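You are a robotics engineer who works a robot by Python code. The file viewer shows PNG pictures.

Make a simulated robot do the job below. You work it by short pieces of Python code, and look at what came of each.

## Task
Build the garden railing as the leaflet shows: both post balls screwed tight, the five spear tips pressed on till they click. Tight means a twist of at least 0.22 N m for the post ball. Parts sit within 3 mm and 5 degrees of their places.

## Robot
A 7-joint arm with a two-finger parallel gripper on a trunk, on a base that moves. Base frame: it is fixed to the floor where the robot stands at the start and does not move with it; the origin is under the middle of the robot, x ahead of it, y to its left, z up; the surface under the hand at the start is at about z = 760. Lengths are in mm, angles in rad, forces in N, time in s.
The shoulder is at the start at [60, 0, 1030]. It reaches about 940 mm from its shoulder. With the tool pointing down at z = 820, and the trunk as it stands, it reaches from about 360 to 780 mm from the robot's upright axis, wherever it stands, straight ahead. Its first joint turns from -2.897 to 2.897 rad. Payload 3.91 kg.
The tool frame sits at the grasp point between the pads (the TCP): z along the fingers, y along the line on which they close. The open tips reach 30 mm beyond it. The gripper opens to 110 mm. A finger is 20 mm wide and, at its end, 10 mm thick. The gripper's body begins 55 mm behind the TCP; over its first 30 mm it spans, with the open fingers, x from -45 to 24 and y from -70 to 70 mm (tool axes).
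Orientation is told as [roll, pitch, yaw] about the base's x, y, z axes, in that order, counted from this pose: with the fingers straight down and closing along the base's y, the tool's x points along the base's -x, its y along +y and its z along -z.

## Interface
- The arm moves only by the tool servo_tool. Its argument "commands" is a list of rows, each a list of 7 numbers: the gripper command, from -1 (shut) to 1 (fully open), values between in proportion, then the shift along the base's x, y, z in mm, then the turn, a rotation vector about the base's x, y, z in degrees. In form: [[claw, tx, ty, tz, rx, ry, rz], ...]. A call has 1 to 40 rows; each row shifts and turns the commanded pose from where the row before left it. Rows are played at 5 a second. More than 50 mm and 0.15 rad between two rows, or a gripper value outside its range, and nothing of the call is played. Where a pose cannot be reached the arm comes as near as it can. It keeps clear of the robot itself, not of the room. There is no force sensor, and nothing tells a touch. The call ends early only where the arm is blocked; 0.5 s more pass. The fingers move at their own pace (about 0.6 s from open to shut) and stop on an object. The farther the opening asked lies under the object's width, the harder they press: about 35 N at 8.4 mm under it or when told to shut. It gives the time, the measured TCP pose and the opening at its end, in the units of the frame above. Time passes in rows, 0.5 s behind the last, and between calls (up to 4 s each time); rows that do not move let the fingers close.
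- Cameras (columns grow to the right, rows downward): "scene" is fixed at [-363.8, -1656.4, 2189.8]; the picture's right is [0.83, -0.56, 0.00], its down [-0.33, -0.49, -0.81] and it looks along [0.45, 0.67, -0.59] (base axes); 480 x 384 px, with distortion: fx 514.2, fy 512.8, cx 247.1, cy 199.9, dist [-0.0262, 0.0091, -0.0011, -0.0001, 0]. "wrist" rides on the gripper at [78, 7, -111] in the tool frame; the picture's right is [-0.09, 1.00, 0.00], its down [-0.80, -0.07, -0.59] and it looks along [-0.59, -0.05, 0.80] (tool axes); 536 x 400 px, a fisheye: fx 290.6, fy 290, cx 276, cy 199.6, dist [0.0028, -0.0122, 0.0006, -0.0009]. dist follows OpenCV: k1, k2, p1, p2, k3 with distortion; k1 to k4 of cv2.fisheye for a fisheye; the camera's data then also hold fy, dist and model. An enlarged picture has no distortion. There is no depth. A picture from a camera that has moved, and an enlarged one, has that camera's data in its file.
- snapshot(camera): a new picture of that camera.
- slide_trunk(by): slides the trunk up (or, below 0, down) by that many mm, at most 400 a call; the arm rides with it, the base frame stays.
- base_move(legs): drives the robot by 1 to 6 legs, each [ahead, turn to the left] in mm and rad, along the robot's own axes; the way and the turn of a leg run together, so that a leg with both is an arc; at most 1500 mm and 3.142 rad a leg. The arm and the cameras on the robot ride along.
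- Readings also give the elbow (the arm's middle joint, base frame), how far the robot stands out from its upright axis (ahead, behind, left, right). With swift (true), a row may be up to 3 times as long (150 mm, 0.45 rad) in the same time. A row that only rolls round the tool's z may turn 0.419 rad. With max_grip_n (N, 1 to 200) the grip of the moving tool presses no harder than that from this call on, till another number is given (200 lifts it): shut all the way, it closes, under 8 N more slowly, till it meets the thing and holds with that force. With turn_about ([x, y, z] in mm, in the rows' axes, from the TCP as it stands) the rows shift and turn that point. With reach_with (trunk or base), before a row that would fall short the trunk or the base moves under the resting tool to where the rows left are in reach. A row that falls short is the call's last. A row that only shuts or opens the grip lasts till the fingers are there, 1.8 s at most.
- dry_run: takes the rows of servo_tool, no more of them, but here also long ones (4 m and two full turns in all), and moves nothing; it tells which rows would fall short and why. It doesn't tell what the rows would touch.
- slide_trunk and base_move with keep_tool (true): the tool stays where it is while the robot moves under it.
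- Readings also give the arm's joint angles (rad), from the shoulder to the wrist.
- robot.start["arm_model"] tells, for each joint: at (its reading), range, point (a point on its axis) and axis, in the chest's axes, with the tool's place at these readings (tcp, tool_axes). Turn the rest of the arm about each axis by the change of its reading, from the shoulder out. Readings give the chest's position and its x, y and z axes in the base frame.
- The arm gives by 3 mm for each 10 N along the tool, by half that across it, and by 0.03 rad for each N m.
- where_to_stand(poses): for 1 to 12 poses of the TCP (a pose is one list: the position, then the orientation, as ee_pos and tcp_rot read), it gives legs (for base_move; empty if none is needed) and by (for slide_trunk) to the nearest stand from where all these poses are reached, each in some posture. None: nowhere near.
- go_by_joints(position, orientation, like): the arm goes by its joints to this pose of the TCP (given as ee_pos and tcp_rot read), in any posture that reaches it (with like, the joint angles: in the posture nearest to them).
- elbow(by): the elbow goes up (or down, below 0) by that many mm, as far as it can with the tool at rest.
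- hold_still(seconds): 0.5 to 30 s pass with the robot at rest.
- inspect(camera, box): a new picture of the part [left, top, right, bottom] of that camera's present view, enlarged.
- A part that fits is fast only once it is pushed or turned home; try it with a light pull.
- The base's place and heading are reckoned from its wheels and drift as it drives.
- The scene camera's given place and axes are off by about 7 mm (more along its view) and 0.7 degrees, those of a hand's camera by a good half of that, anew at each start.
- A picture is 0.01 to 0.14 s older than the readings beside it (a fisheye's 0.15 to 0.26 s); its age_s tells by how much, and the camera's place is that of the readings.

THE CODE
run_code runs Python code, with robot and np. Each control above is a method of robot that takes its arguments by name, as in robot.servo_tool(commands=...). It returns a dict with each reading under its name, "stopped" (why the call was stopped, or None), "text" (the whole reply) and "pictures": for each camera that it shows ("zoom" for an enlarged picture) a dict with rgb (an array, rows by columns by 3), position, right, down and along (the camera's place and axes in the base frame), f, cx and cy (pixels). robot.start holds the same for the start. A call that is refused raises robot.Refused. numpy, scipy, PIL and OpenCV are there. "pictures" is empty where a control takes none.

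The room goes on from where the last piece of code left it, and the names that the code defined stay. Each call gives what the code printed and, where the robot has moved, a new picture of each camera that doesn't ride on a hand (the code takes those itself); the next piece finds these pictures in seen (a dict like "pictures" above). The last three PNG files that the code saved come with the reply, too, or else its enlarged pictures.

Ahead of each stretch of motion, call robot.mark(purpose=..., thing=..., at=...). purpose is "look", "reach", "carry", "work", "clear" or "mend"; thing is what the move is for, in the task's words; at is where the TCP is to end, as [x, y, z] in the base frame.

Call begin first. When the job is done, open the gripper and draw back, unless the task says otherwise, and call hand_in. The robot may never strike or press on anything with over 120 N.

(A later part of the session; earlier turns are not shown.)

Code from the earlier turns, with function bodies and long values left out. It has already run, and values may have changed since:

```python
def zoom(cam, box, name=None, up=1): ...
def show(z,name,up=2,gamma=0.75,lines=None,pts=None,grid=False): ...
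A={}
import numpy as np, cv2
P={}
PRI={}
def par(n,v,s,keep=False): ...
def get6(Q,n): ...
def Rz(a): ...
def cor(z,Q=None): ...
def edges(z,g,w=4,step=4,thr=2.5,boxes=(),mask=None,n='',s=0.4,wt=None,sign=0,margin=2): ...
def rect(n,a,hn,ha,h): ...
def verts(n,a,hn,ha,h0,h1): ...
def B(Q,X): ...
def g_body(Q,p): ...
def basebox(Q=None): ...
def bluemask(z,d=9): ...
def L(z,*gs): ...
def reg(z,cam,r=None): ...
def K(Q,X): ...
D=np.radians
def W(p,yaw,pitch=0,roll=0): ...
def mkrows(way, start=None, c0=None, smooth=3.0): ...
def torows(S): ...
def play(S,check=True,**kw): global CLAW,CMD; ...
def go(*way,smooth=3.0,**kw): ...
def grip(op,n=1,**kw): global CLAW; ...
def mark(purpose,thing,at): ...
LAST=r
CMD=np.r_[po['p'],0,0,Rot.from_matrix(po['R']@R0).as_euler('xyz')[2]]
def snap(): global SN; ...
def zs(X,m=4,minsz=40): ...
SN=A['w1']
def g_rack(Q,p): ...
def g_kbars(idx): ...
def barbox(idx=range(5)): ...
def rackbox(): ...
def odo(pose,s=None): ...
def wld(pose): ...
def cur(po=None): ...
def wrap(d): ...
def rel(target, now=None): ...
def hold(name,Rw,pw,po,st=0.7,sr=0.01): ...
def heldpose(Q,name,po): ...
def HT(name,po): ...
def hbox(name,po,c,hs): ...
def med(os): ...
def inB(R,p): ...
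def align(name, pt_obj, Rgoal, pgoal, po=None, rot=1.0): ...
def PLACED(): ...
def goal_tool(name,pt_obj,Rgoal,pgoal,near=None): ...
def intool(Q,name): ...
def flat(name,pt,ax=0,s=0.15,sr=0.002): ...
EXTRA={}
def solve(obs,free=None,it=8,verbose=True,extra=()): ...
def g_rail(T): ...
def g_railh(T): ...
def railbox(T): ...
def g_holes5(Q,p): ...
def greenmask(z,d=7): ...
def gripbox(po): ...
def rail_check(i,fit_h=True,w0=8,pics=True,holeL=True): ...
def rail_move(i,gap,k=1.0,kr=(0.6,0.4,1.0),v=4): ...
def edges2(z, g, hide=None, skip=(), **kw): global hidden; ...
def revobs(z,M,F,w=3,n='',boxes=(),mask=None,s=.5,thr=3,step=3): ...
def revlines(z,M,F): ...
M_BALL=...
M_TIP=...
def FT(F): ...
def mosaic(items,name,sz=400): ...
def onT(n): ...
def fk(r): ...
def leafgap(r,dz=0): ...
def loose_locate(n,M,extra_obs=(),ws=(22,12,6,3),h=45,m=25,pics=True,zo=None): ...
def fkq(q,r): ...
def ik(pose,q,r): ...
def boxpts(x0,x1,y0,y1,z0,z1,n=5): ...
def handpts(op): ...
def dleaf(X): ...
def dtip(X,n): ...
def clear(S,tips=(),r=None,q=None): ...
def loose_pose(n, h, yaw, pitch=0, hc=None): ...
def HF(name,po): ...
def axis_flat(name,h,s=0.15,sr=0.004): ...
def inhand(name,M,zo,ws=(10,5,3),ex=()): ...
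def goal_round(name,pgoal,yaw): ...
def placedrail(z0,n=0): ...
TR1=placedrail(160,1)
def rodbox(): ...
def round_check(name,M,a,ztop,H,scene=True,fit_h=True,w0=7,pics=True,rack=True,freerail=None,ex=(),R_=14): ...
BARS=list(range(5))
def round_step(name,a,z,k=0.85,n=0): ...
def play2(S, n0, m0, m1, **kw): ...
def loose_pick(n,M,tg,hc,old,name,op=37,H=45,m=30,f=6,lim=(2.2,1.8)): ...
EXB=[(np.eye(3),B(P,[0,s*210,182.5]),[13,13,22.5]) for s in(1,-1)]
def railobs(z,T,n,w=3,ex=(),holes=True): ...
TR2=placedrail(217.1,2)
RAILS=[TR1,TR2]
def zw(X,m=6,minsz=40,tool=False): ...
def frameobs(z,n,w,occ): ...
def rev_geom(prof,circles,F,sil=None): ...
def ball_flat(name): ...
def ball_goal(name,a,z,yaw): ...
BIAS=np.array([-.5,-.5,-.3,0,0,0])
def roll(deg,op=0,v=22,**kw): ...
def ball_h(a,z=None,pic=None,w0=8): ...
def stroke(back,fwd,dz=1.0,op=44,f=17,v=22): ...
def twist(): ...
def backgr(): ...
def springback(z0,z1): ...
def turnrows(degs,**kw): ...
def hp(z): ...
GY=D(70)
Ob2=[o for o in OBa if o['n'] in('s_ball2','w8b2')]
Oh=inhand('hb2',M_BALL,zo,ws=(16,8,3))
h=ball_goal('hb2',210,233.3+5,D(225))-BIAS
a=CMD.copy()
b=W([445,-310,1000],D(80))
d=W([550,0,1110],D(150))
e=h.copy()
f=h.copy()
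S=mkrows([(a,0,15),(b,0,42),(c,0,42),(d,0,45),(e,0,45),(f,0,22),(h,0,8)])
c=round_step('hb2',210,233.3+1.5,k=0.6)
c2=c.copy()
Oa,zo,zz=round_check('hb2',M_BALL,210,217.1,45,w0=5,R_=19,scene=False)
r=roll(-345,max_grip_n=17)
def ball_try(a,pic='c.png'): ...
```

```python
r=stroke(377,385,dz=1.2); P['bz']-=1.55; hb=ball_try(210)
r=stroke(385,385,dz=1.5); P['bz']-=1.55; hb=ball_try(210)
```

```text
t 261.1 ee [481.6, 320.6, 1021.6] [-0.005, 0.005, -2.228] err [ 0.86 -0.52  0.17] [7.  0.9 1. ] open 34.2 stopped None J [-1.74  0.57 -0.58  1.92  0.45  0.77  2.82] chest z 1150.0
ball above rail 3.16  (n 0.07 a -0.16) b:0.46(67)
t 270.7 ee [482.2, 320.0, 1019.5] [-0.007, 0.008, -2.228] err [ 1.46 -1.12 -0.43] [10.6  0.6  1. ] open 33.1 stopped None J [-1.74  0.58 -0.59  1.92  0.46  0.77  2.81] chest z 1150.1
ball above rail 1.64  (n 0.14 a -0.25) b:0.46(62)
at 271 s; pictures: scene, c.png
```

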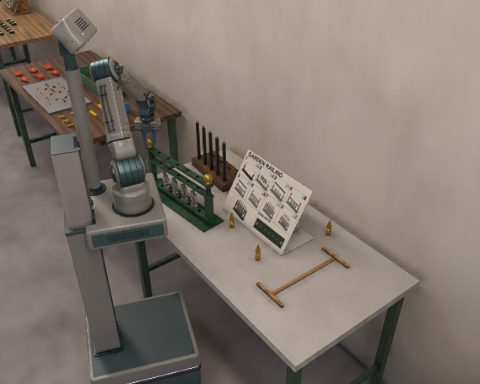

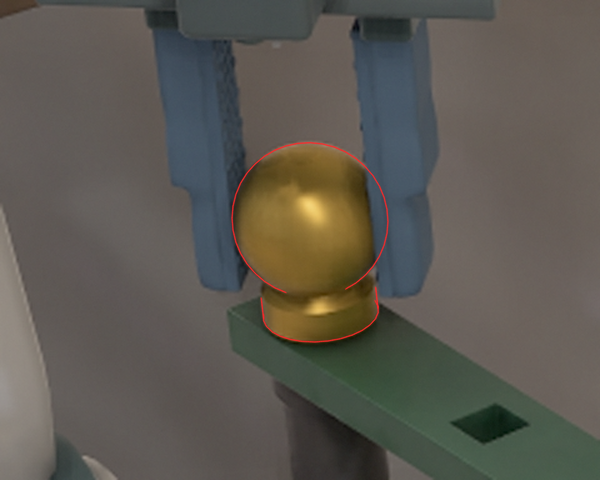

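```python
r=stroke(385,385,dz=1.3,f=200); P['bz']-=1.3; hb=ball_try(210); tw=twist()
```

```text
t 280.3 ee [481.5, 321.6, 1018.3] [-0.006, 0.006, -2.229] err [ 0.76  0.48 -0.33] [8.4 1.1 0. ] open 33.1 stopped None J [-1.74  0.58 -0.59  1.92  0.46  0.77  2.82] chest z 1149.3
ball above rail 0.29  (n 0.16 a -0.21) b:0.45(49)
twist mrad: reading 0.0  camera 2.0
at 280 s; pictures: scene, c.png
```

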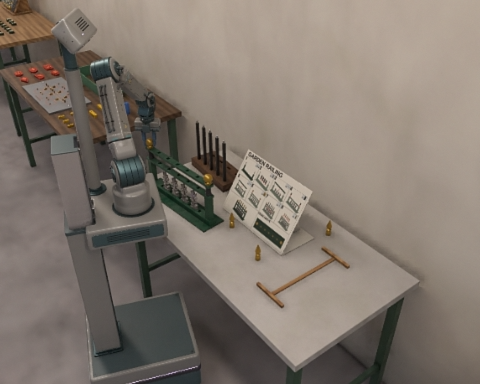

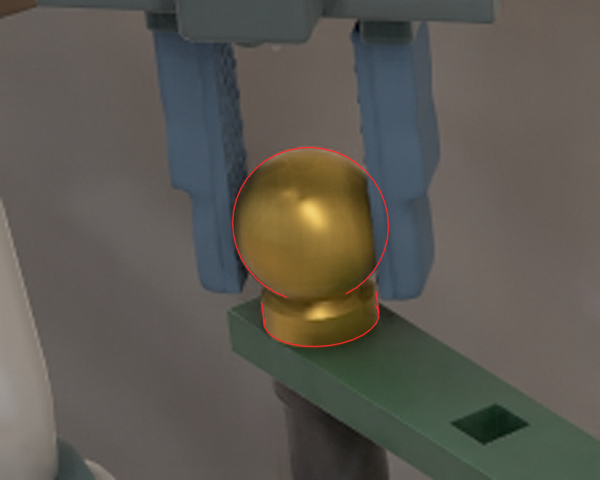

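```python
r=stroke(240,45,dz=0,f=200,v=22); tw=twist()
for k in range(5):
    if tw>16: break
    r=turnrows([-8,-12,-8,-2]); tw=twist()
hb=ball_try(210)
```

```text
t 285.7 ee [481.0, 322.0, 1018.4] [-0.006, 0.005, 1.182] err [ 0.26  0.88 -0.23] [-6.9 -3.6  7.6] open 34.2 stopped None J [-1.09  0.52  0.24  1.92 -0.19  0.73 -0.04] chest z 1149.5
twist mrad: reading 7.6  camera 8.0
t 286.8 ee [481.9, 319.6, 1018.1] [-0.004, 0.003, 0.671] err [ 1.16 -1.52 -0.53] [-5.  -0.1 20.2] open 33.8 stopped None J [-1.18  0.51  0.12  1.92 -0.1   0.72  0.39] chest z 1149.4
twist mrad: reading 20.2  camera 22.9
ball above rail 0.30  (n 0.13 a -0.17) b:0.44(36)
at 287 s; pictures: scene, c.png
```

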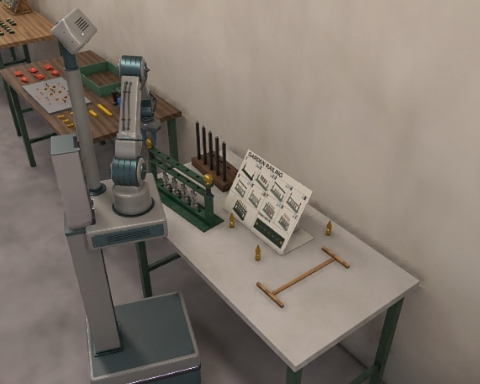

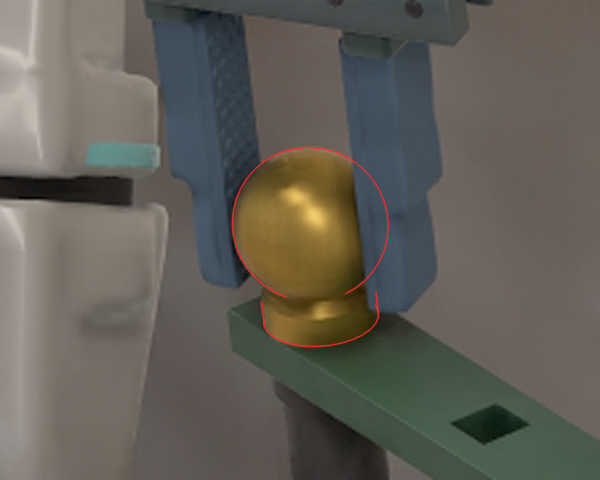

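```python
w0_,_=backgr(); y0=LAST['tcp_rot'][2]; mark('clear','post ball',CMD+[0,0,50,0,0,0])
r=grip(52); w1_,_=backgr(); print('reading change mrad',(r['tcp_rot'][2]-y0)*1e3); x=springback(w0_,w1_); hb=ball_try(210)
show(w1_,'a.png',up=1.5)
```

```text
t 287.3 ee [481.9, 319.8, 1017.9] [-0.004, 0.006, 0.654] err [ 1.16 -1.32 -0.73] [-6.8  2.3  3.2] open 51.8 stopped None J [-1.19  0.51  0.12  1.92 -0.09  0.72  0.4 ] chest z 1149.4
reading change mrad -17.000000000000014
tool moved (mm, mrad; + about z is clockwise from above) [ 1.74 -0.73 -0.36 -4.04 -2.95 50.51] n 112 res 0.38662575673919264
ball above rail 0.35  (n 0.14 a -0.15) b:0.57(69)
at 287 s; pictures: scene, c.png, a.png
```

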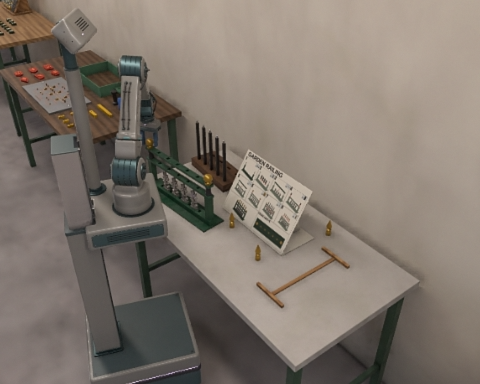

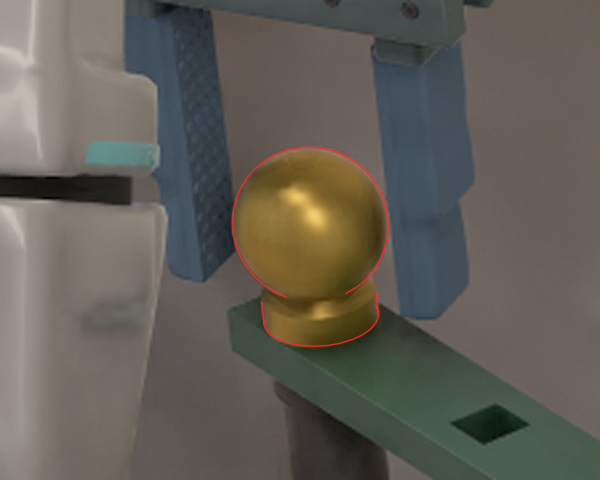

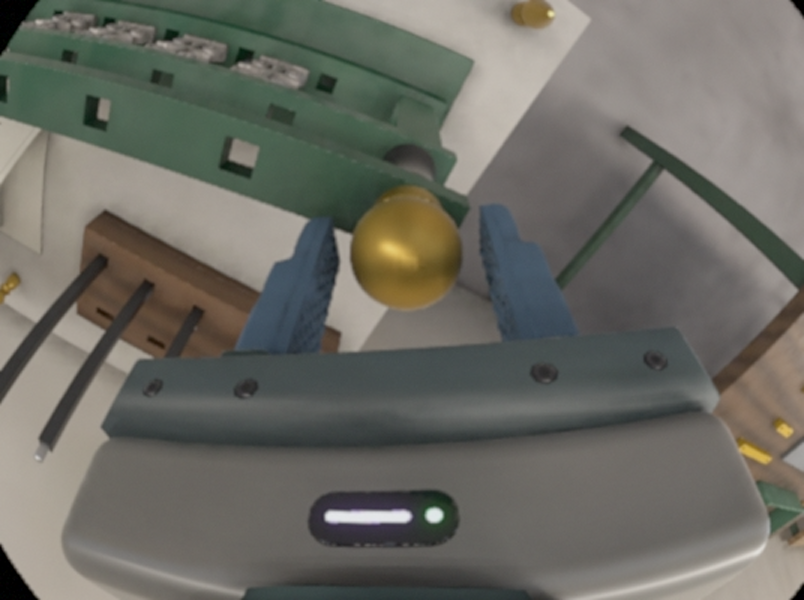

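```python
EXB.append((np.eye(3),B(P,[0,210,240]),[16,16,22]))
def bar_pose(i): return W(K(P,[0,(2-i)*P['kP'],P['kZ']+6]),P['k_a'])
def KB(i): return lambda Q,X:K(Q,np.asarray(X,float)+[0,(2-i)*Q['kP'],Q['kZ']])
def g_bar(T,Lz=None):
    def g(Q,p):
        l=Q['bL'] if Lz is None else Lz
        return T(Q,verts(0,0,Q['kB'],Q['kB'],-l,0)+rect(0,0,Q['kB'],Q['kB'],0)+rect(0,0,Q['kB'],Q['kB'],-l))
    return g
par('bL',241,5)
def bar_locate(i,pics=True):
    snap(); po=SN['pose']; T=KB(i); gb=gripbox(po)
    zo=zw(T(P,[[0,-22,14],[0,22,14],[-6,0,-110],[10,0,14]])); zb=zw(K(P,[[-30,(2-i)*62-90,0],[-30,(2-i)*62+90,0],[0,(2-i)*62-70,251],[0,(2-i)*62+70,251]]))
    for w_ in(20,8,3):
        Ok=[edges(zo,g_kbars([i]),w=w_,boxes=barbox(BARS)+gb+[(Rz(P['k_a']),T(P,[0,0,7]),[4,4,7])],mask=bluemask(zo),n='o',s=.6,step=4,thr=4),edges(zb,g_kbars(BARS),w=w_/3+2,boxes=barbox(BARS)+rackbox()+gb,mask=bluemask(zb),n='bars',s=.5,step=6,thr=6),edges(zb,g_rack,w=w_/3+2,boxes=barbox(BARS)+rackbox()+gb,mask=bluemask(zb),n='k',s=.6,step=6)]
        Ok=[o for o in Ok if len(o['uv'])>3]; sd=solve(Ok,free=[f"n{po['id']}_"],verbose=False)
    med(Ok); print('to grasp',wrap(bar_pose(i)-cur())*[1,1,1,1e3,1e3,1e3],'true-cmd',wrap(cur()-wld(CMD))*[1,1,1,1e3,1e3,1e3])
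    if pics: show(cor(zo),'b.png',up=1.25,lines=L(zo,g_kbars([i]))); show(cor(zb),'a.png',up=1.25,lines=L(zb,g_kbars(BARS),g_rack))
    return Ok
g=odo(bar_pose(4)); h=g.copy(); h[2]+=46; e=g.copy(); e[2]+=80; e[0]-=15; b=CMD.copy(); b[2]+=62; c=W([570,255,1105],D(22))
S=mkrows([(b,50,25),(c,36,45),(e,30,42),(h,30,18)]); clear(np.r_[S,[np.r_[g,-.5]]])
mark('reach','bar',g); r=play(S)
Ok=bar_locate(4)
zA=zs(B(P,[[-60,-240,0],[0,-60,250]])); zB=zs(B(P,[[0,240,140],[0,0,250],[-60,100,0]]))
show(cor(zA),'c.png',up=2,lines=L(zA,g_holes5,g_railh(TR2),g_railh(TR1),lambda Q,p:B(Q,rect(0,0,Q['dPW'],Q['dPL'],Q['dPT']))))
```

```text
{'fore-leaf': 203, 'wrist-leaf': 127, 'body-leaf': 91, 'wall': 239, 'table': 228, 'cam-leaf': 189, 'fing-leaf': 101} q [-0.7   0.71 -0.1   1.54  0.08  0.9   0.27]
t 291.1 ee [758.5, 109.4, 1065.8] [-0.005, 0.005, -0.005] err [ 1.33 -0.01  0.83] [-5.   5.   0.1] open 30.2 stopped None J [-0.7   0.65 -0.11  1.5   0.08  1.    0.28] chest z 1149.7
o:0.68(183) bars:0.42(97) k:0.17(128)
to grasp [  0.48  -0.73 -46.     5.05  -5.27  -0.54] true-cmd [-0.48  0.73 -0.   -5.05  5.27  0.54]
at 291 s; pictures: scene, b.png, a.png, c.png
```

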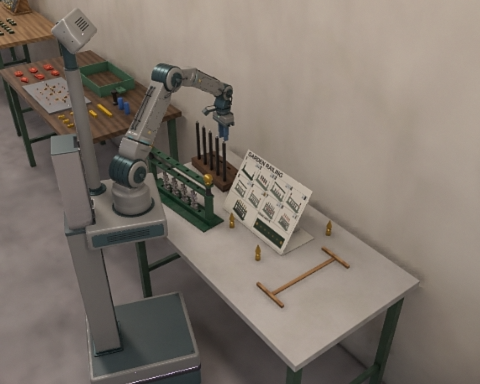

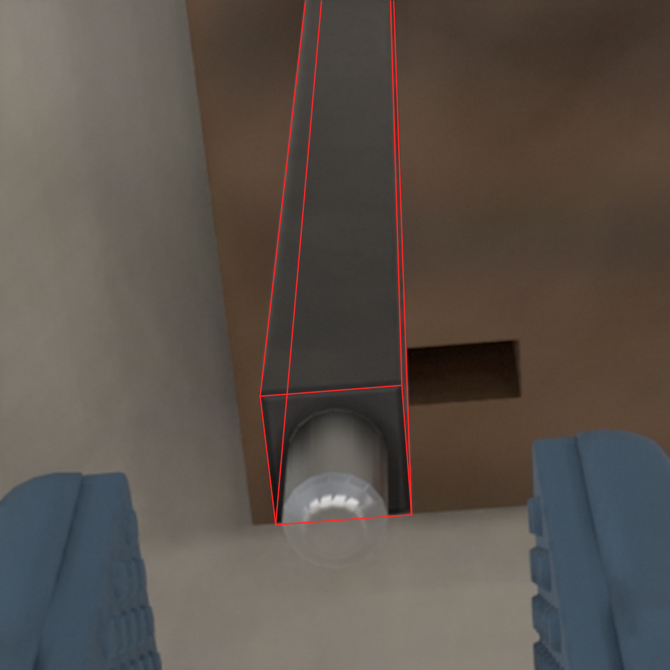

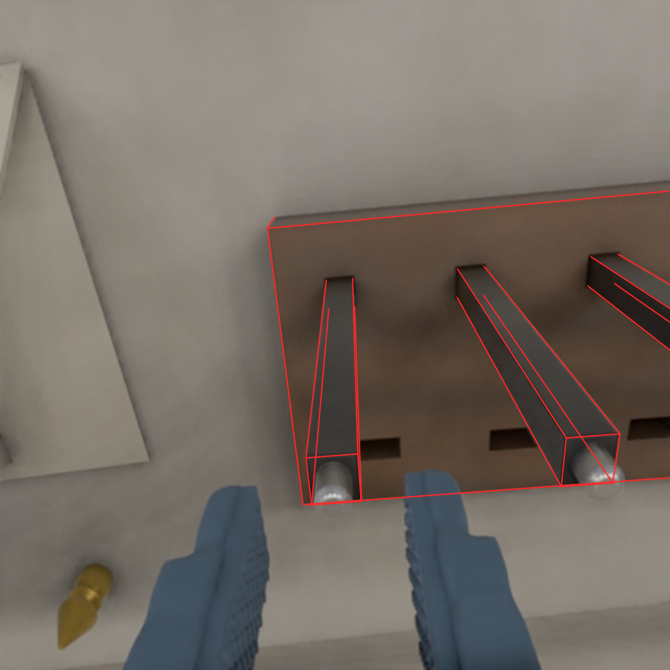

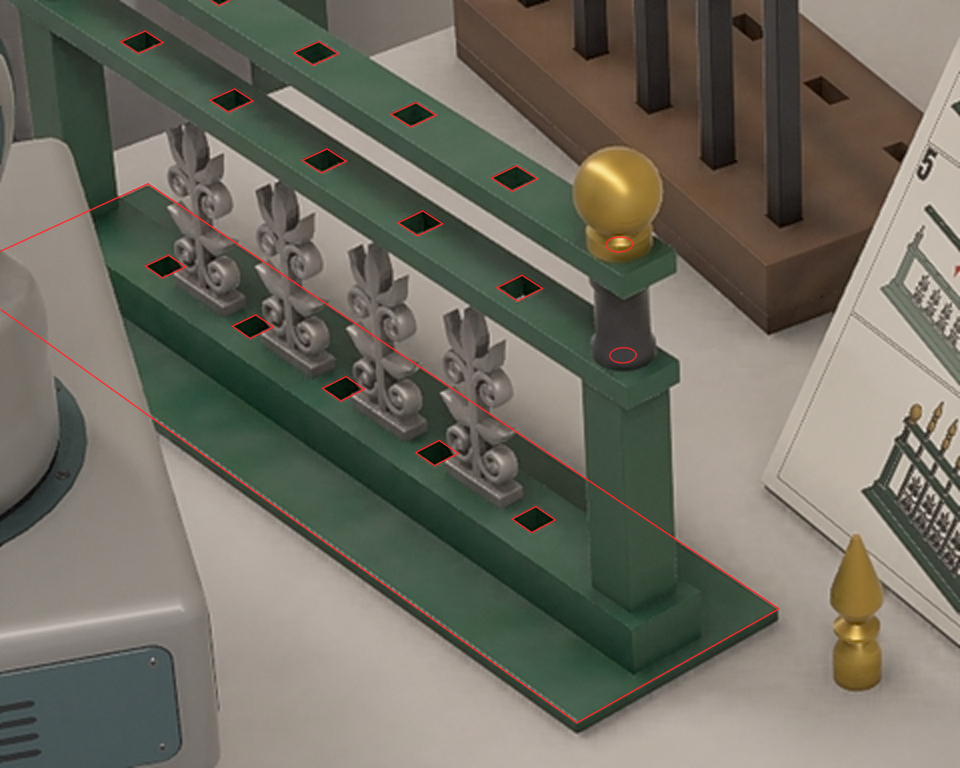

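```python
import inspect as _i
show(cor(SN),'a.png',up=2)
```

```text
at 291 s; pictures: a.png
```

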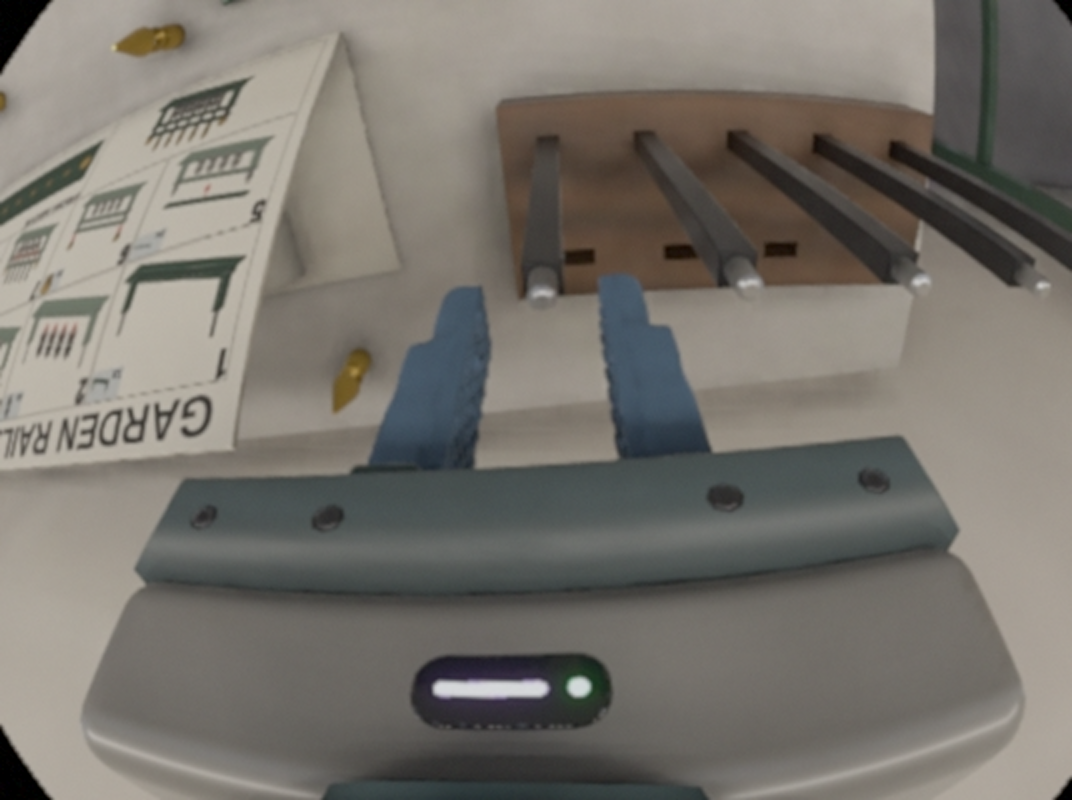

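```python
z5a=reg(zoom('wrist',[150,165,205,215]),'wrist'); z2a=reg(zoom('wrist',[50,0,105,45]),'wrist')
show(cor(z5a),'c.png',up=1.25,lines=revlines(z5a,M_TIP,onT('tp5')) if 'tp5_0' in P or any(k.startswith('tp5') for k in P) else None)
print({k:round(v,2) for k,v in P.items() if k.startswith('tp')})
print(M_TIP)
print({k:round(P[k],2) for k in ['kB','kZ','kP','kH','bL','dHS','dBH','rHS','rT']})
c=rel(bar_pose(4)); print(c-CMD)
```

```text
{'tp1_x': 361.0, 'tp1_y': 349.0, 'tp2_x': np.float64(619.47), 'tp2_y': np.float64(-167.89), 'tp3_x': np.float64(588.78), 'tp3_y': np.float64(-405.74), 'tp4_x': np.float64(937.8), 'tp4_y': np.float64(-449.27), 'tp5_x': 934.0, 'tp5_y': -73.0}
(<function <lambda> at 0x7f7ff5ef7740>, <function <lambda> at 0x7f7ff5ef7880>, [0, 6])
{'kB': np.float64(6.25), 'kZ': np.float64(250.68), 'kP': np.float64(61.91), 'kH': np.float64(40.24), 'bL': 241.0, 'dHS': np.float64(6.96), 'dBH': np.float64(32.43), 'rHS': np.float64(7.1), 'rT': np.float64(11.22)}
[  0.48  -0.72 -46.     0.01  -0.01  -0.  ]
at 291 s; pictures: c.png
```

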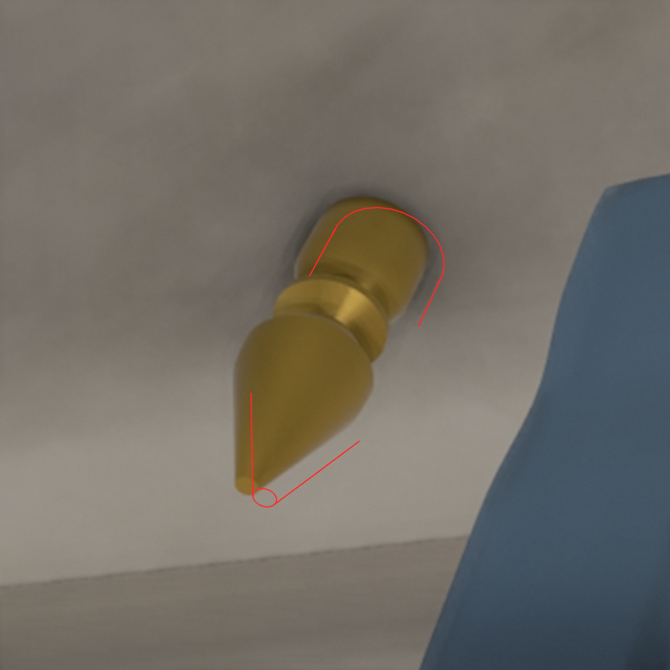

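```python
for w_ in (25,10,4):
    O5=revobs(z5a,M_TIP,onT('tp5'),w=w_,n='t5',thr=3); sd=solve(O5,free=['tp5'],verbose=False)
print(P['tp5_x'],P['tp5_y']); med(O5)
c=rel(bar_pose(4)); c[3:]=CMD[3:]+0.7*(c[3:]-CMD[3:])
mark('reach','square bar',bar_pose(4))
go((c,22,20),smooth=2)
r=grip(0,max_grip_n=15)
Ok=bar_locate(4)
```

```text
931.1821750911807 -75.21288694878358
t5:0.24(145)
t 292.6 ee [756.6, 108.2, 1018.9] [-0.002, 0.005, -0.004] err [-1.05 -0.49 -0.07] [-5.5  8.7  1.4] open 22.3 stopped None J [-0.7   0.71 -0.1   1.54  0.08  0.9   0.27] chest z 1149.7
t 293.5 ee [756.9, 107.2, 1019.6] [0.0, -0.001, -0.002] err [-0.75 -1.49  0.63] [-3.5  2.7  3.4] open 12.1 stopped None J [-0.7   0.7  -0.1   1.55  0.08  0.89  0.27] chest z 1149.6
o:0.74(105) bars:0.27(140) k:0.15(90)
to grasp [ 1.4   0.13 -1.38  1.14  4.4  -1.73] true-cmd [-1.88  0.59  1.37 -4.68 -0.71  2.11]
at 294 s; pictures: scene, b.png, a.png
```

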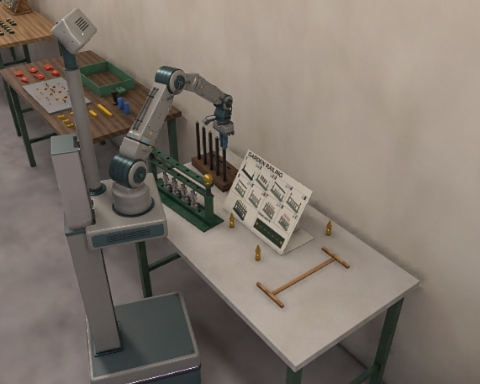

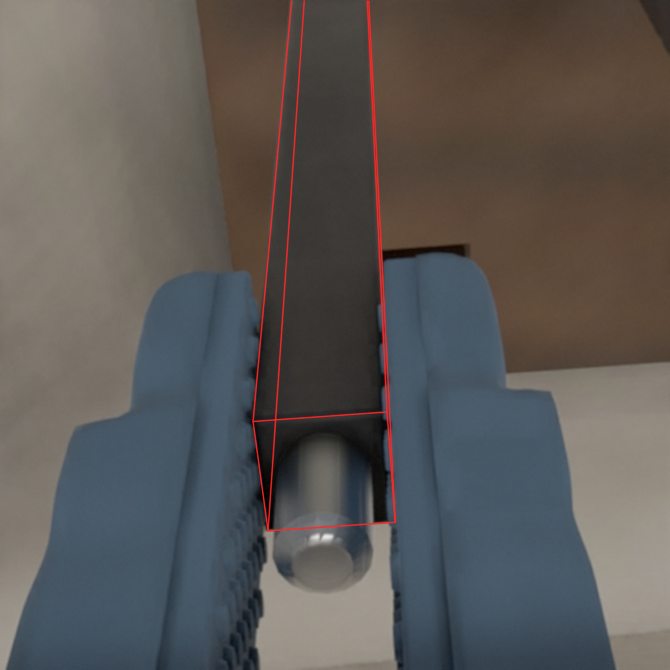

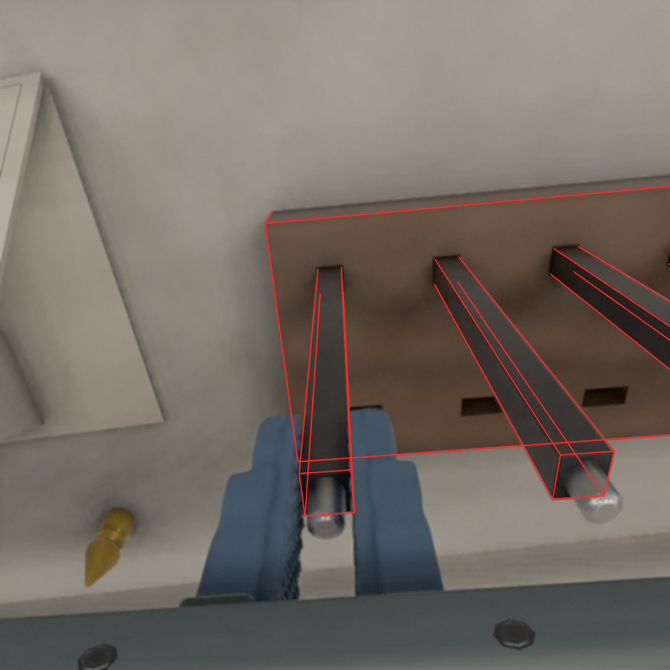

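```python
def bar_hold(i,name):
    hold(name,Rz(P['k_a']),KB(i)(P,[0,0,0]),SN['pose'],st=(1,.6,.7),sr=(.008,.008,.01))
    EXTRA[name]=flat(name,[0,0,-12],ax=0,s=0.2,sr=0.004)
    BARS.remove(i)
def bar_goal(name,j,z):
    return goal_tool(name,[0,0,-P['bL']],Rz(P['b_a']),B(P,[0,(2-j)*70,z]))
print(BARS, type(BARS))
bar_hold(4,'bar4'); print(intool(P,'bar4'))
g=bar_goal('bar4',4,217.1+16); g[:3]-=[-0.7,-0.5,0]; print(g)
c1=CMD.copy(); c1[2]+=60
c2=CMD.copy(); c2[:3]=CMD[:3]+(g[:3]-CMD[:3])*0.7; c2[2]=g[2]+15; c2[5]=g[5]
c3=g.copy(); c3[2]+=8
S=mkrows([(c1,None,22),(c2,None,45),(c3,None,30),(g,None,8)],smooth=3)
print(len(S)); print(robot.dry_run(commands=torows(S))['text'][:400])
print(np.round(S[:,:3]-[0,0,247]))
```

```text
[0, 1, 2, 3, 4] <class 'list'>
(array([[-1., -0., -0.],
       [-0.,  1., -0.],
       [ 0., -0., -1.]]), array([-1.37,  0.15,  7.38]))
[ 534.95  -25.82 1243.77   -0.     -0.      0.16]
17
every row is in reach
[[ 758.  109.  772.]
 [ 758.  109.  775.]
 [ 758.  109.  785.]
 [ 758.  109.  801.]
 [ 752.  106.  823.]
 [ 740.   98.  849.]
 [ 719.   85.  876.]
 [ 693.   70.  906.]
 [ 668.   54.  936.]
 [ 642.   39.  966.]
 [ 616.   23.  989.]
 [ 591.    8. 1004.]
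 [ 567.   -6. 1008.]
 [ 549.  -17. 1004.]
 [ 539.  -24. 1001.]
 [ 535.  -26.  998.]
 [ 535.  -26.  997.]]
at 294 s; pictures: scene
```

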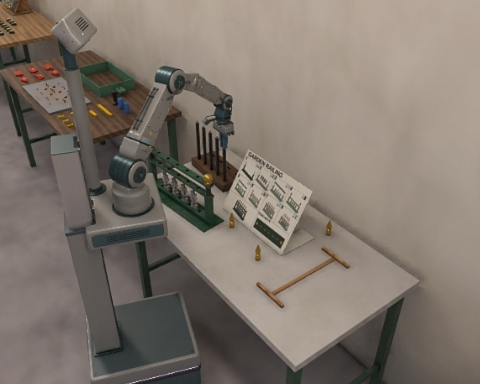

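```python
c1=CMD.copy(); c1[2]+=75
S=mkrows([(c1,None,22),(c2,None,45),(c3,None,30),(g,None,8)],smooth=3)
grip(0,max_grip_n=200)
mark('carry','square bar',wld(g))
play(S)
snap(); po=SN['pose']; T=HT('bar4',po); Lb=P['bL']
zo=zw(np.r_[T(P,[[0,0,-Lb]]),B(P,[[0,-140,217]])],m=22); zh=zw(T(P,[[0,-12,14],[0,12,14],[-6,0,-200]]),m=8)
zz=zs(B(P,[[0,-140,190],[0,-140,270]]))
ln=lambda z:L(z,g_bar(T),g_rail(RAILS[-1]),g_railh(RAILS[-1]))
show(cor(zo),'a.png',up=1.25,lines=ln(zo)); show(cor(zh),'b.png',up=1.25,lines=ln(zh)); show(cor(zz),'c.png',up=1.5,lines=ln(zz))
```

```text
t 293.8 ee [756.7, 107.4, 1019.6] [0.0, -0.002, -0.002] err [-0.95 -1.29  0.63] [-3.5  1.7  3.4] open 12.0 stopped None J [-0.7   0.7  -0.1   1.55  0.08  0.89  0.27] chest z 1149.7
t 297.3 ee [534.3, -28.4, 1244.3] [-0.001, -0.005, 0.166] err [-0.65 -2.58  0.53] [ 0.2 -0.6  2.9] open 11.9 stopped None J [-0.6  -0.16 -0.13  2.07 -0.02  1.22  0.01] chest z 1149.6
at 297 s; pictures: scene, a.png, b.png, c.png
```

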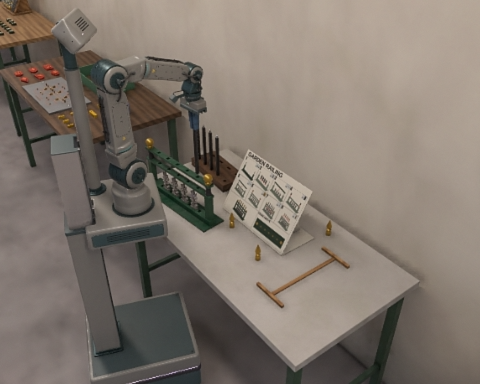

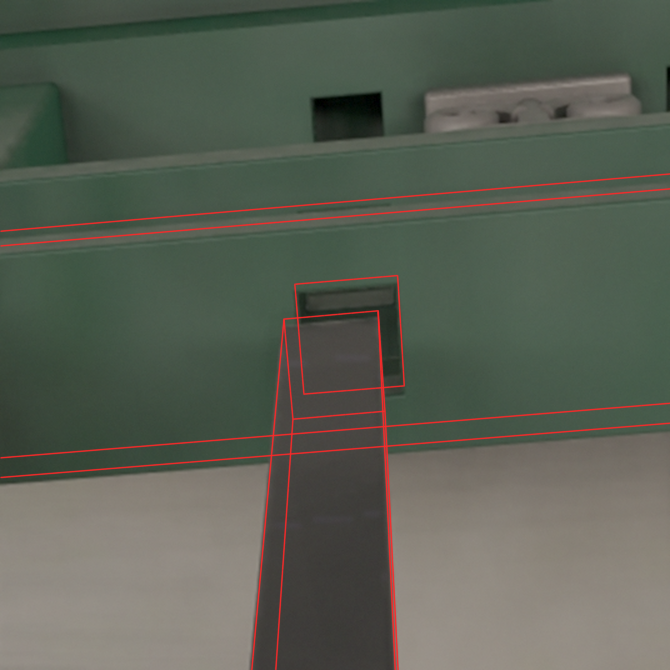

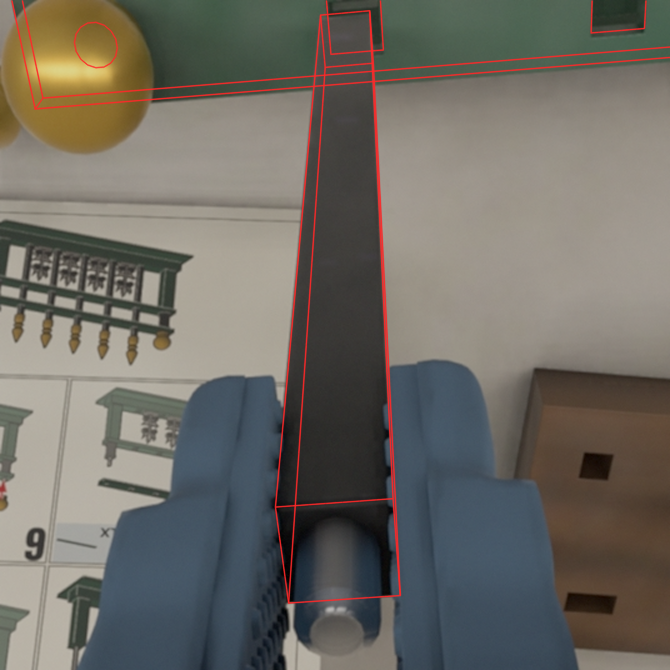

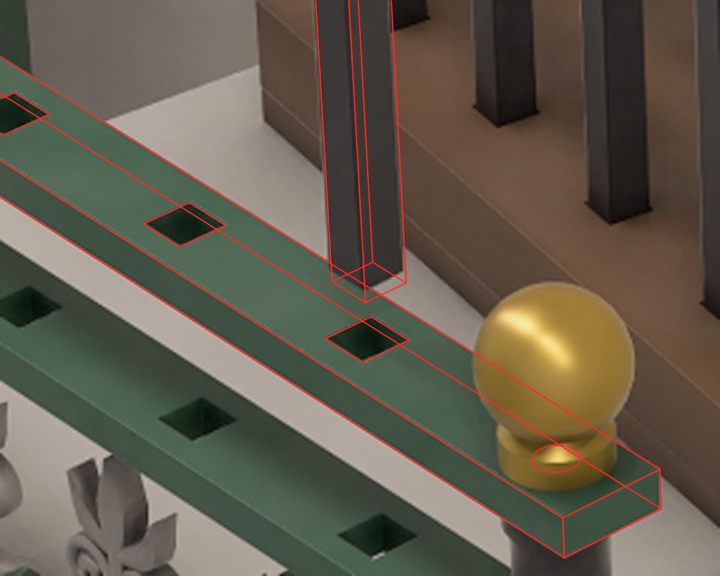

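```python
par('bL',238.0,3.0)
SEATED=[]
def seatbox(): return [(Rz(P['b_a']),B(P,[0,(2-j)*70,130]),[6.5,6.5,136]) for j in SEATED]
def ballbox(): return [(np.eye(3),B(P,[0,s*210,240]),[17,17,23]) for s in(1,-1)]
def bar_check(name,j,scene=True,free=(),pics=True,ws=(10,5,3),new=True,fit_h=True):
    global ZB
    a=(2-j)*70
    if new: snap()
    po=SN['pose']; T=HT(name,po); Lb=P['bL']; gb=gripbox(po); pid=f"n{po['id']}_"
    zb_=T(P,[0,0,-Lb])[2]-P['tz']
    if new:
        zo=zw(np.r_[T(P,[[0,0,-Lb]]),B(P,[[0,a,217],[0,a,160],[0,a,32]])],m=16); zh=zw(T(P,[[0,-12,14],[0,12,14],[-6,0,-150]]),m=8)
        zf=zw(B(P,[[-50,a-80,0],[-50,a+80,0],[20,a+85,217],[20,a-85,217]]))
        zz=zs(B(P,[[0,a,max(zb_-40,10)],[0,a,max(zb_+50,90)]])) if scene else None
        ZB=(zo,zh,zf,zz)
    zo,zh,zf,zz=ZB
    for w_ in ws:
        hb=[hbox(name,po,[0,0,-P['bL']/2],[P['kB'],P['kB'],P['bL']/2]),hbox(name,po,[0,0,7],[4,4,7])]
        hb2=[hbox(name,po,[0,0,-P['bL']/2],[P['kB']+.7,P['kB']+.7,P['bL']/2+.7])]
        rb=sum([railbox(T_) for T_ in RAILS],[]); occ=hb2+gb+seatbox()+ballbox()+EXB
        O=frameobs(zo,'o',w_,occ)+frameobs(zf,'f',w_*.6+1,occ)
        O+=[edges(z,g_railh(RAILS[0]),w=w_*.6+1,boxes=rb+occ,mask=bluemask(z),n=n+'Lh',s=.4,step=3) for z,n in((zo,'o'),(zf,'f'))]
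        bo=hb+gb+rb+seatbox()+ballbox()+basebox()+PLACED()
        O+=[edges(zo,g_bar(T),w=w_*.7+1,boxes=bo,mask=bluemask(zo),n='obar',s=.5,step=4,thr=4),edges(zh,g_bar(T),w=w_*.7+1,boxes=bo,mask=bluemask(zh),n='hbar',s=.7,step=6,thr=4)]
        if scene and zz is not None: O+=[edges(zz,g_bar(T),w=w_*.7+1,boxes=bo,n='sbar',s=.5,step=4,thr=4)]
        O=[o for o in O if len(o['uv'])>3]; sd=solve(O,free=[pid]+([name] if fit_h else [])+list(free),verbose=False)
    med(O); R,p=heldpose(P,name,po)
    bt=inB(R,p-R[:,2]*P['bL']); tp=inB(R,p)
    print('bottom n,a,z',bt[:3]-[0,a,0],'top',tp[:3]-[0,a,0],'rot',bt[3:],'h',get6(P,name+'_')*[1,1,1,1e3,1e3,1e3],'true-cmd',wrap(cur()-wld(CMD))*[1,1,1,1e3,1e3,1e3],'bL',P['bL'])
    if pics:
        ln=lambda z:L(z,g_bar(T),g_rail(RAILS[-1]),g_railh(RAILS[-1]),g_railh(RAILS[0]),g_holes5)
        show(cor(zo),'a.png',up=1.25,lines=ln(zo))
        if scene and zz is not None: show(cor(zz),'c.png',up=1.5,lines=ln(zz))
    return O,sd
zf=zw(B(P,[[-50,-140-80,0],[-50,-140+80,0],[20,-140+85,217],[20,-140-85,217]]))
ZB=(zo,zh,zf,zz)
O,sd=bar_check('bar4',4,free=['bL'],new=False)
print({k:round(v,2) for k,v in P.items() if k.startswith('pr')})
show(cor(zf),'b.png',up=1.25,lines=L(zf,g_body,g_rail(RAILS[-1]),g_railh(RAILS[-1]),g_railh(RAILS[0]),g_holes5))
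```

```text
oB:0.09(104) oBh:0.22(39) oRh:0.80(64) oRe:0.26(136) fB:0.46(261) fBh:0.17(36) fRh:0.24(74) fRe:0.34(112) oLh:0.84(22) fLh:0.34(20) obar:0.77(294) hbar:0.32(168) sbar:0.42(144)
bottom n,a,z [ -1.09  -1.79 237.71] top [ -1.92  -1.52 476.91] rot [ -1.09  -3.49 -18.26] h [ -0.64  -0.11   2.03  -0.28  -2.79 -21.38] true-cmd [-1.76 -2.09  0.77 -0.82 -0.69  3.12] bL 239.20372695706206
{'pr1_n': np.float64(-0.32), 'pr1_a': np.float64(0.13), 'pr1_z': np.float64(-0.12), 'pr1_w': np.float64(-0.0), 'pr2_n': np.float64(0.06), 'pr2_a': np.float64(0.31), 'pr2_z': np.float64(-0.07), 'pr2_w': np.float64(-0.0)}
at 297 s; pictures: a.png, c.png, b.png
```

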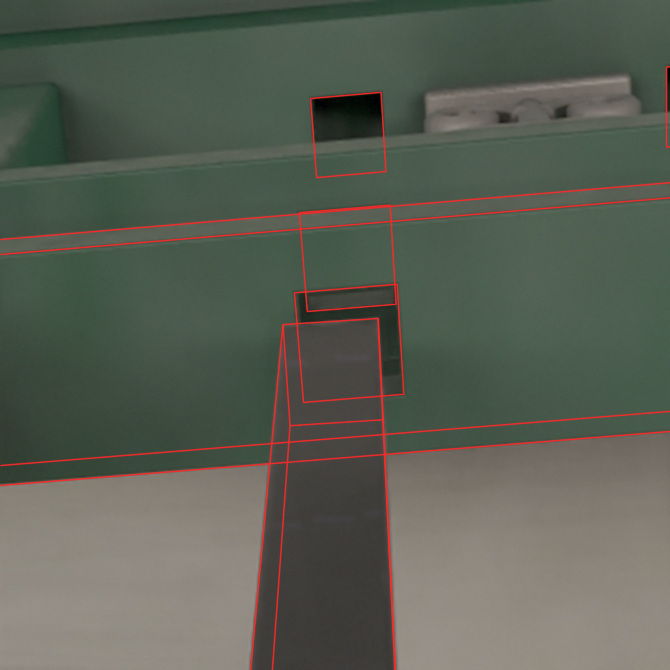

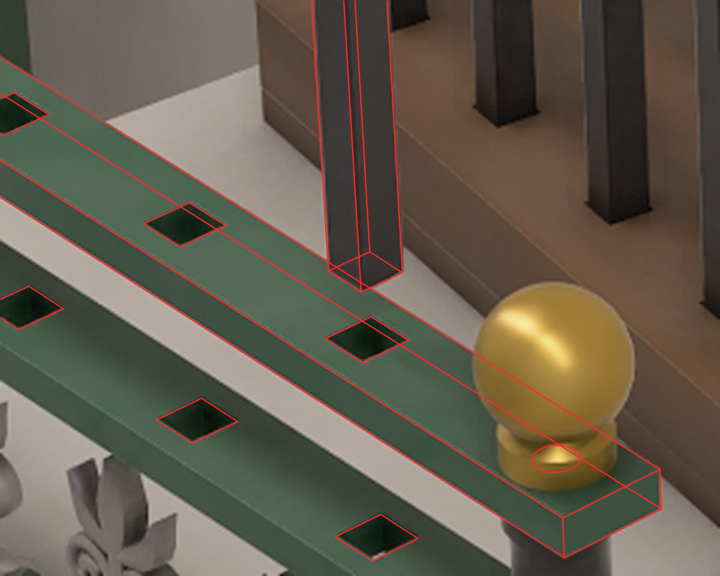

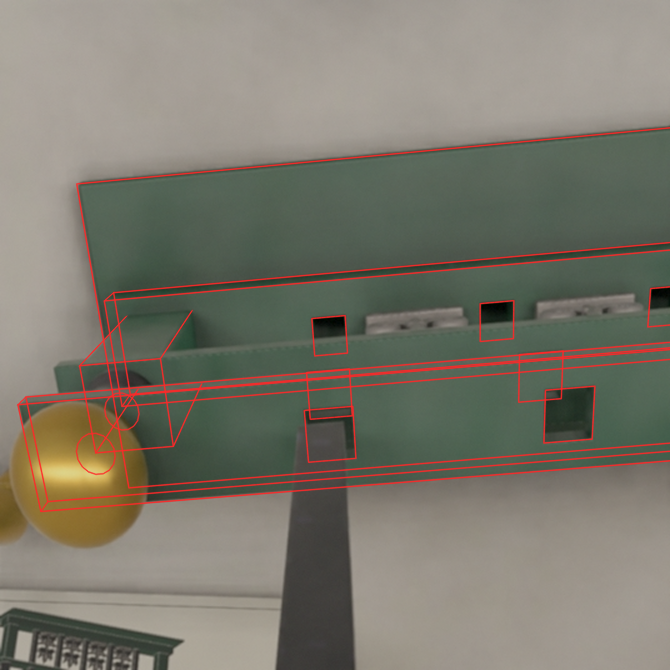

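```python
def bar_hold(i,name):
    hold(name,Rz(P['k_a']),KB(i)(P,[0,0,0]),SN['pose'],st=(1,.6,.7),sr=(.008,.008,.01))
    EXTRA[name]=flat(name,[0,0,-12],ax=1,s=0.2,sr=0.004)
    BARS.remove(i)
EXTRA['bar4']=flat('bar4',[0,0,-12],ax=1,s=0.2,sr=0.004)
O,sd=bar_check('bar4',4,free=['bL','kB'],new=False,ws=(5,3,3))
print(P['kB']); print(intool(P,'bar4'))
show(cor(ZB[1]),'b.png',up=1.25,lines=L(ZB[1],g_bar(HT('bar4',SN['pose']))))
```

```text
oB:0.10(101) oBh:0.22(39) oRh:0.75(64) oRe:0.30(135) fB:0.43(261) fBh:0.16(36) fRh:0.19(74) fRe:0.33(112) oLh:0.77(22) fLh:0.33(20) obar:0.36(296) hbar:0.19(172) sbar:0.67(146)
bottom n,a,z [ -1.12  -1.81 237.96] top [ -1.05  -1.53 475.69] rot [ -1.17   0.29 -14.2 ] h [  0.37  -0.17   0.53  -0.23   1.23 -17.18] true-cmd [-1.9  -2.06  1.06 -0.96 -0.92  2.98] bL 237.73499693973812
6.345357706692504
(array([[-1.  , -0.02, -0.01],
       [-0.02,  1.  , -0.  ],
       [ 0.01, -0.  , -1.  ]]), array([-1.74, -0.02,  6.86]))
at 297 s; pictures: a.png, c.png, b.png
```

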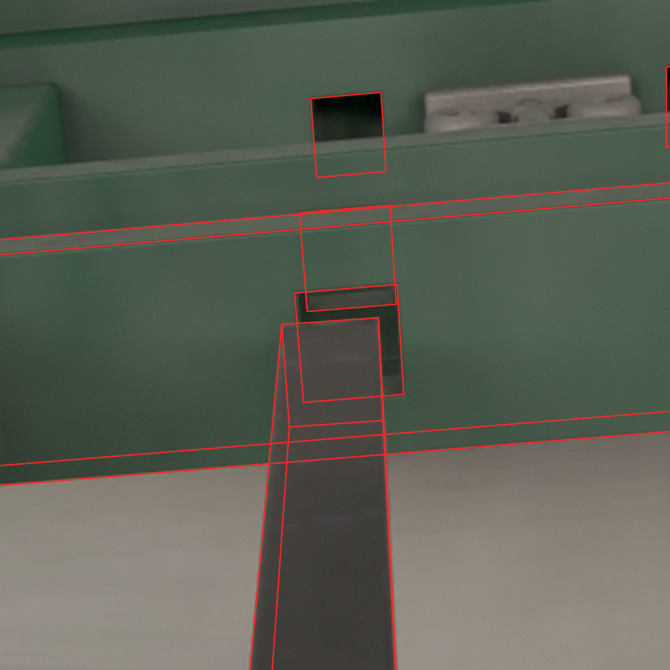

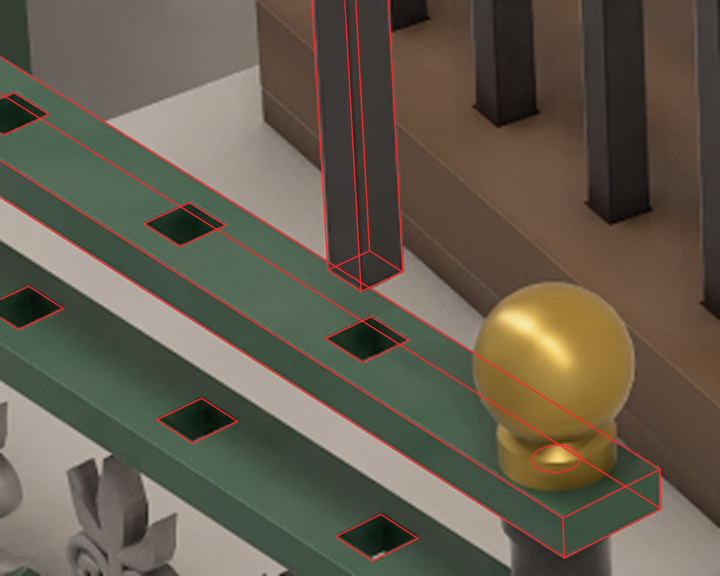

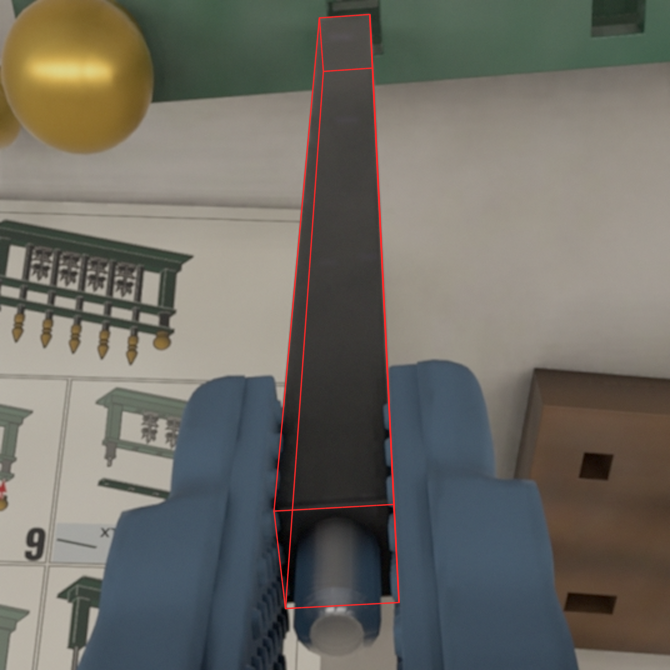

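```python
def bar_cmd(name,j,z,k=0.85,rot=0.5,n=None,da=None):
    n=(P['pr2_n'] if z>200 else P['pr1_n'] if z>140 else 0) if n is None else n
    da=(P['pr2_a'] if z>200 else P['pr1_a'] if z>140 else 0) if da is None else da
    R,p=heldpose(P,name,SN['pose']); q=p-R[:,2]*P['bL']; tg=B(P,[n,(2-j)*70+da,z]); tg[:2]=q[:2]+k*(tg[:2]-q[:2])
    return align(name,[0,0,-P['bL']],Rz(P['b_a']),tg,rot=rot)
c=bar_cmd('bar4',4,220.5); print((c-CMD)*[1,1,1,1e3,1e3,1e3])
go((c,None,8),smooth=1.5)
O,sd=bar_check('bar4',4,ws=(6,4,3))
```

```text
[  0.69   1.77 -17.46   0.59  -0.15   7.1 ]
t 298.6 ee [535.0, -26.1, 1227.8] [-0.003, -0.002, 0.175] err [-0.64 -2.06  1.49] [-2.8  2.1  4.8] open 11.9 stopped None J [-0.6  -0.14 -0.12  2.1  -0.02  1.18  0.  ] chest z 1149.7
oB:1.67(65) oBh:0.20(22) oRh:1.05(12) oRe:1.96(15) fB:1.05(173) fBh:0.23(28) fRh:0.23(62) fRe:0.96(86) fLh:1.57(12) obar:0.41(256) hbar:0.30(144) sbar:0.99(153)
bottom n,a,z [  0.14   0.98 219.83] top [  1.44   1.18 457.56] rot [-0.81  5.43 11.25] h [  1.01  -0.28   0.5    0.9    9.47 -16.85] true-cmd [-1.24 -0.82  0.41 -2.25 -3.86 21.02] bL 237.73499693973812
at 299 s; pictures: scene, a.png, c.png
```

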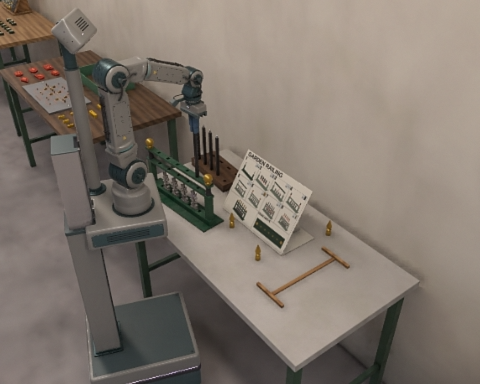

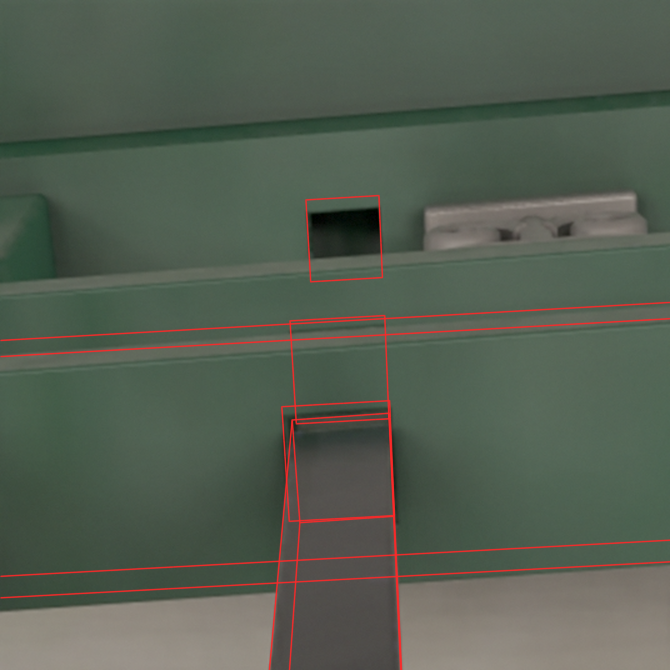

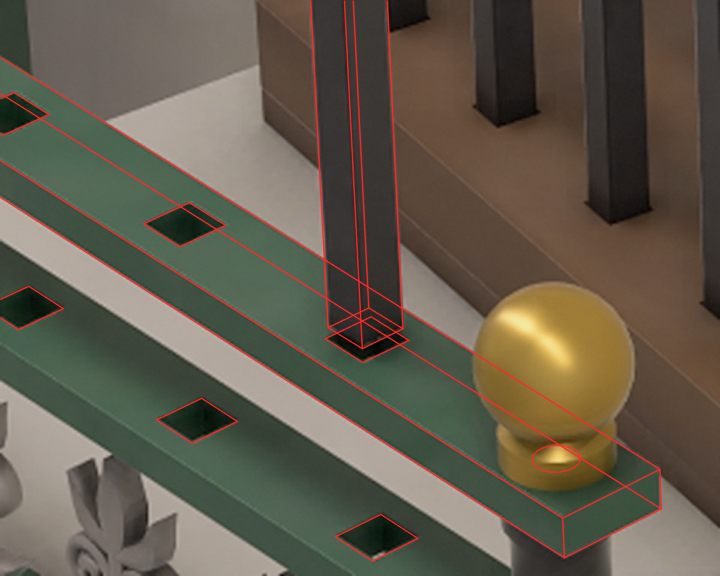

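```python
po=SN['pose']; print(po['id'], get6(P,f"n{po['id']}_"), get6(P,f"n{po['id']-1}_"), [PRI[f"n{po['id']}_{i}"] for i in range(6)])
for i,v in enumerate([0.37,-0.17,0.53,-0.00023,0.00123,-0.010]): P[f'bar4_{i}']=v
for i in range(6): P[f"n{po['id']}_{i}"]=P[f"n{po['id']-1}_{i}"]
O,sd=bar_check('bar4',4,new=False,ws=(14,8,4,3),fit_h=False)
O,sd=bar_check('bar4',4,new=False,ws=(3,),fit_h=True)
print(get6(P,f"n{po['id']}_"))
```

```text
85 [-0.98 -0.28 -2.16  0.   -0.    0.02] [-1.33 -0.03 -0.13  0.   -0.    0.  ] [(0.0, 0.5), (0.0, 0.5), (0.0, 0.5), (0.0, 0.0015), (0.0, 0.0015), (0.0, 0.0015)]
oB:0.17(179) oBh:0.31(41) oRh:1.07(39) oRe:0.51(187) fB:0.59(258) fBh:0.22(35) fRh:0.17(62) fRe:0.15(118) oLh:1.55(23) fLh:0.69(20) obar:0.77(239) hbar:0.30(148) sbar:0.89(149)
bottom n,a,z [  0.34   0.77 220.45] top [  1.09   1.21 458.18] rot [-1.82  3.14  2.67] h [  0.37  -0.17   0.53  -0.23   1.23 -10.  ] true-cmd [-0.89 -0.8   1.01 -2.15  2.08  5.57] bL 237.73499693973812
oB:0.19(179) oBh:0.33(41) oRh:1.01(39) oRe:0.47(187) fB:0.60(258) fBh:0.24(35) fRh:0.14(62) fRe:0.15(118) oLh:1.59(23) fLh:0.71(20) obar:0.51(239) hbar:0.26(148) sbar:0.98(150)
bottom n,a,z [  0.22   0.85 220.41] top [  1.06   1.09 458.14] rot [-1.03  3.53 -0.99] h [  0.23  -0.22   0.75   0.41   1.43 -13.69] true-cmd [-0.78 -0.85  0.75 -1.98  2.27  5.62] bL 237.73499693973812
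[-0.52 -0.31 -1.82  0.    0.    0.  ]
at 299 s; pictures: a.png, c.png
```

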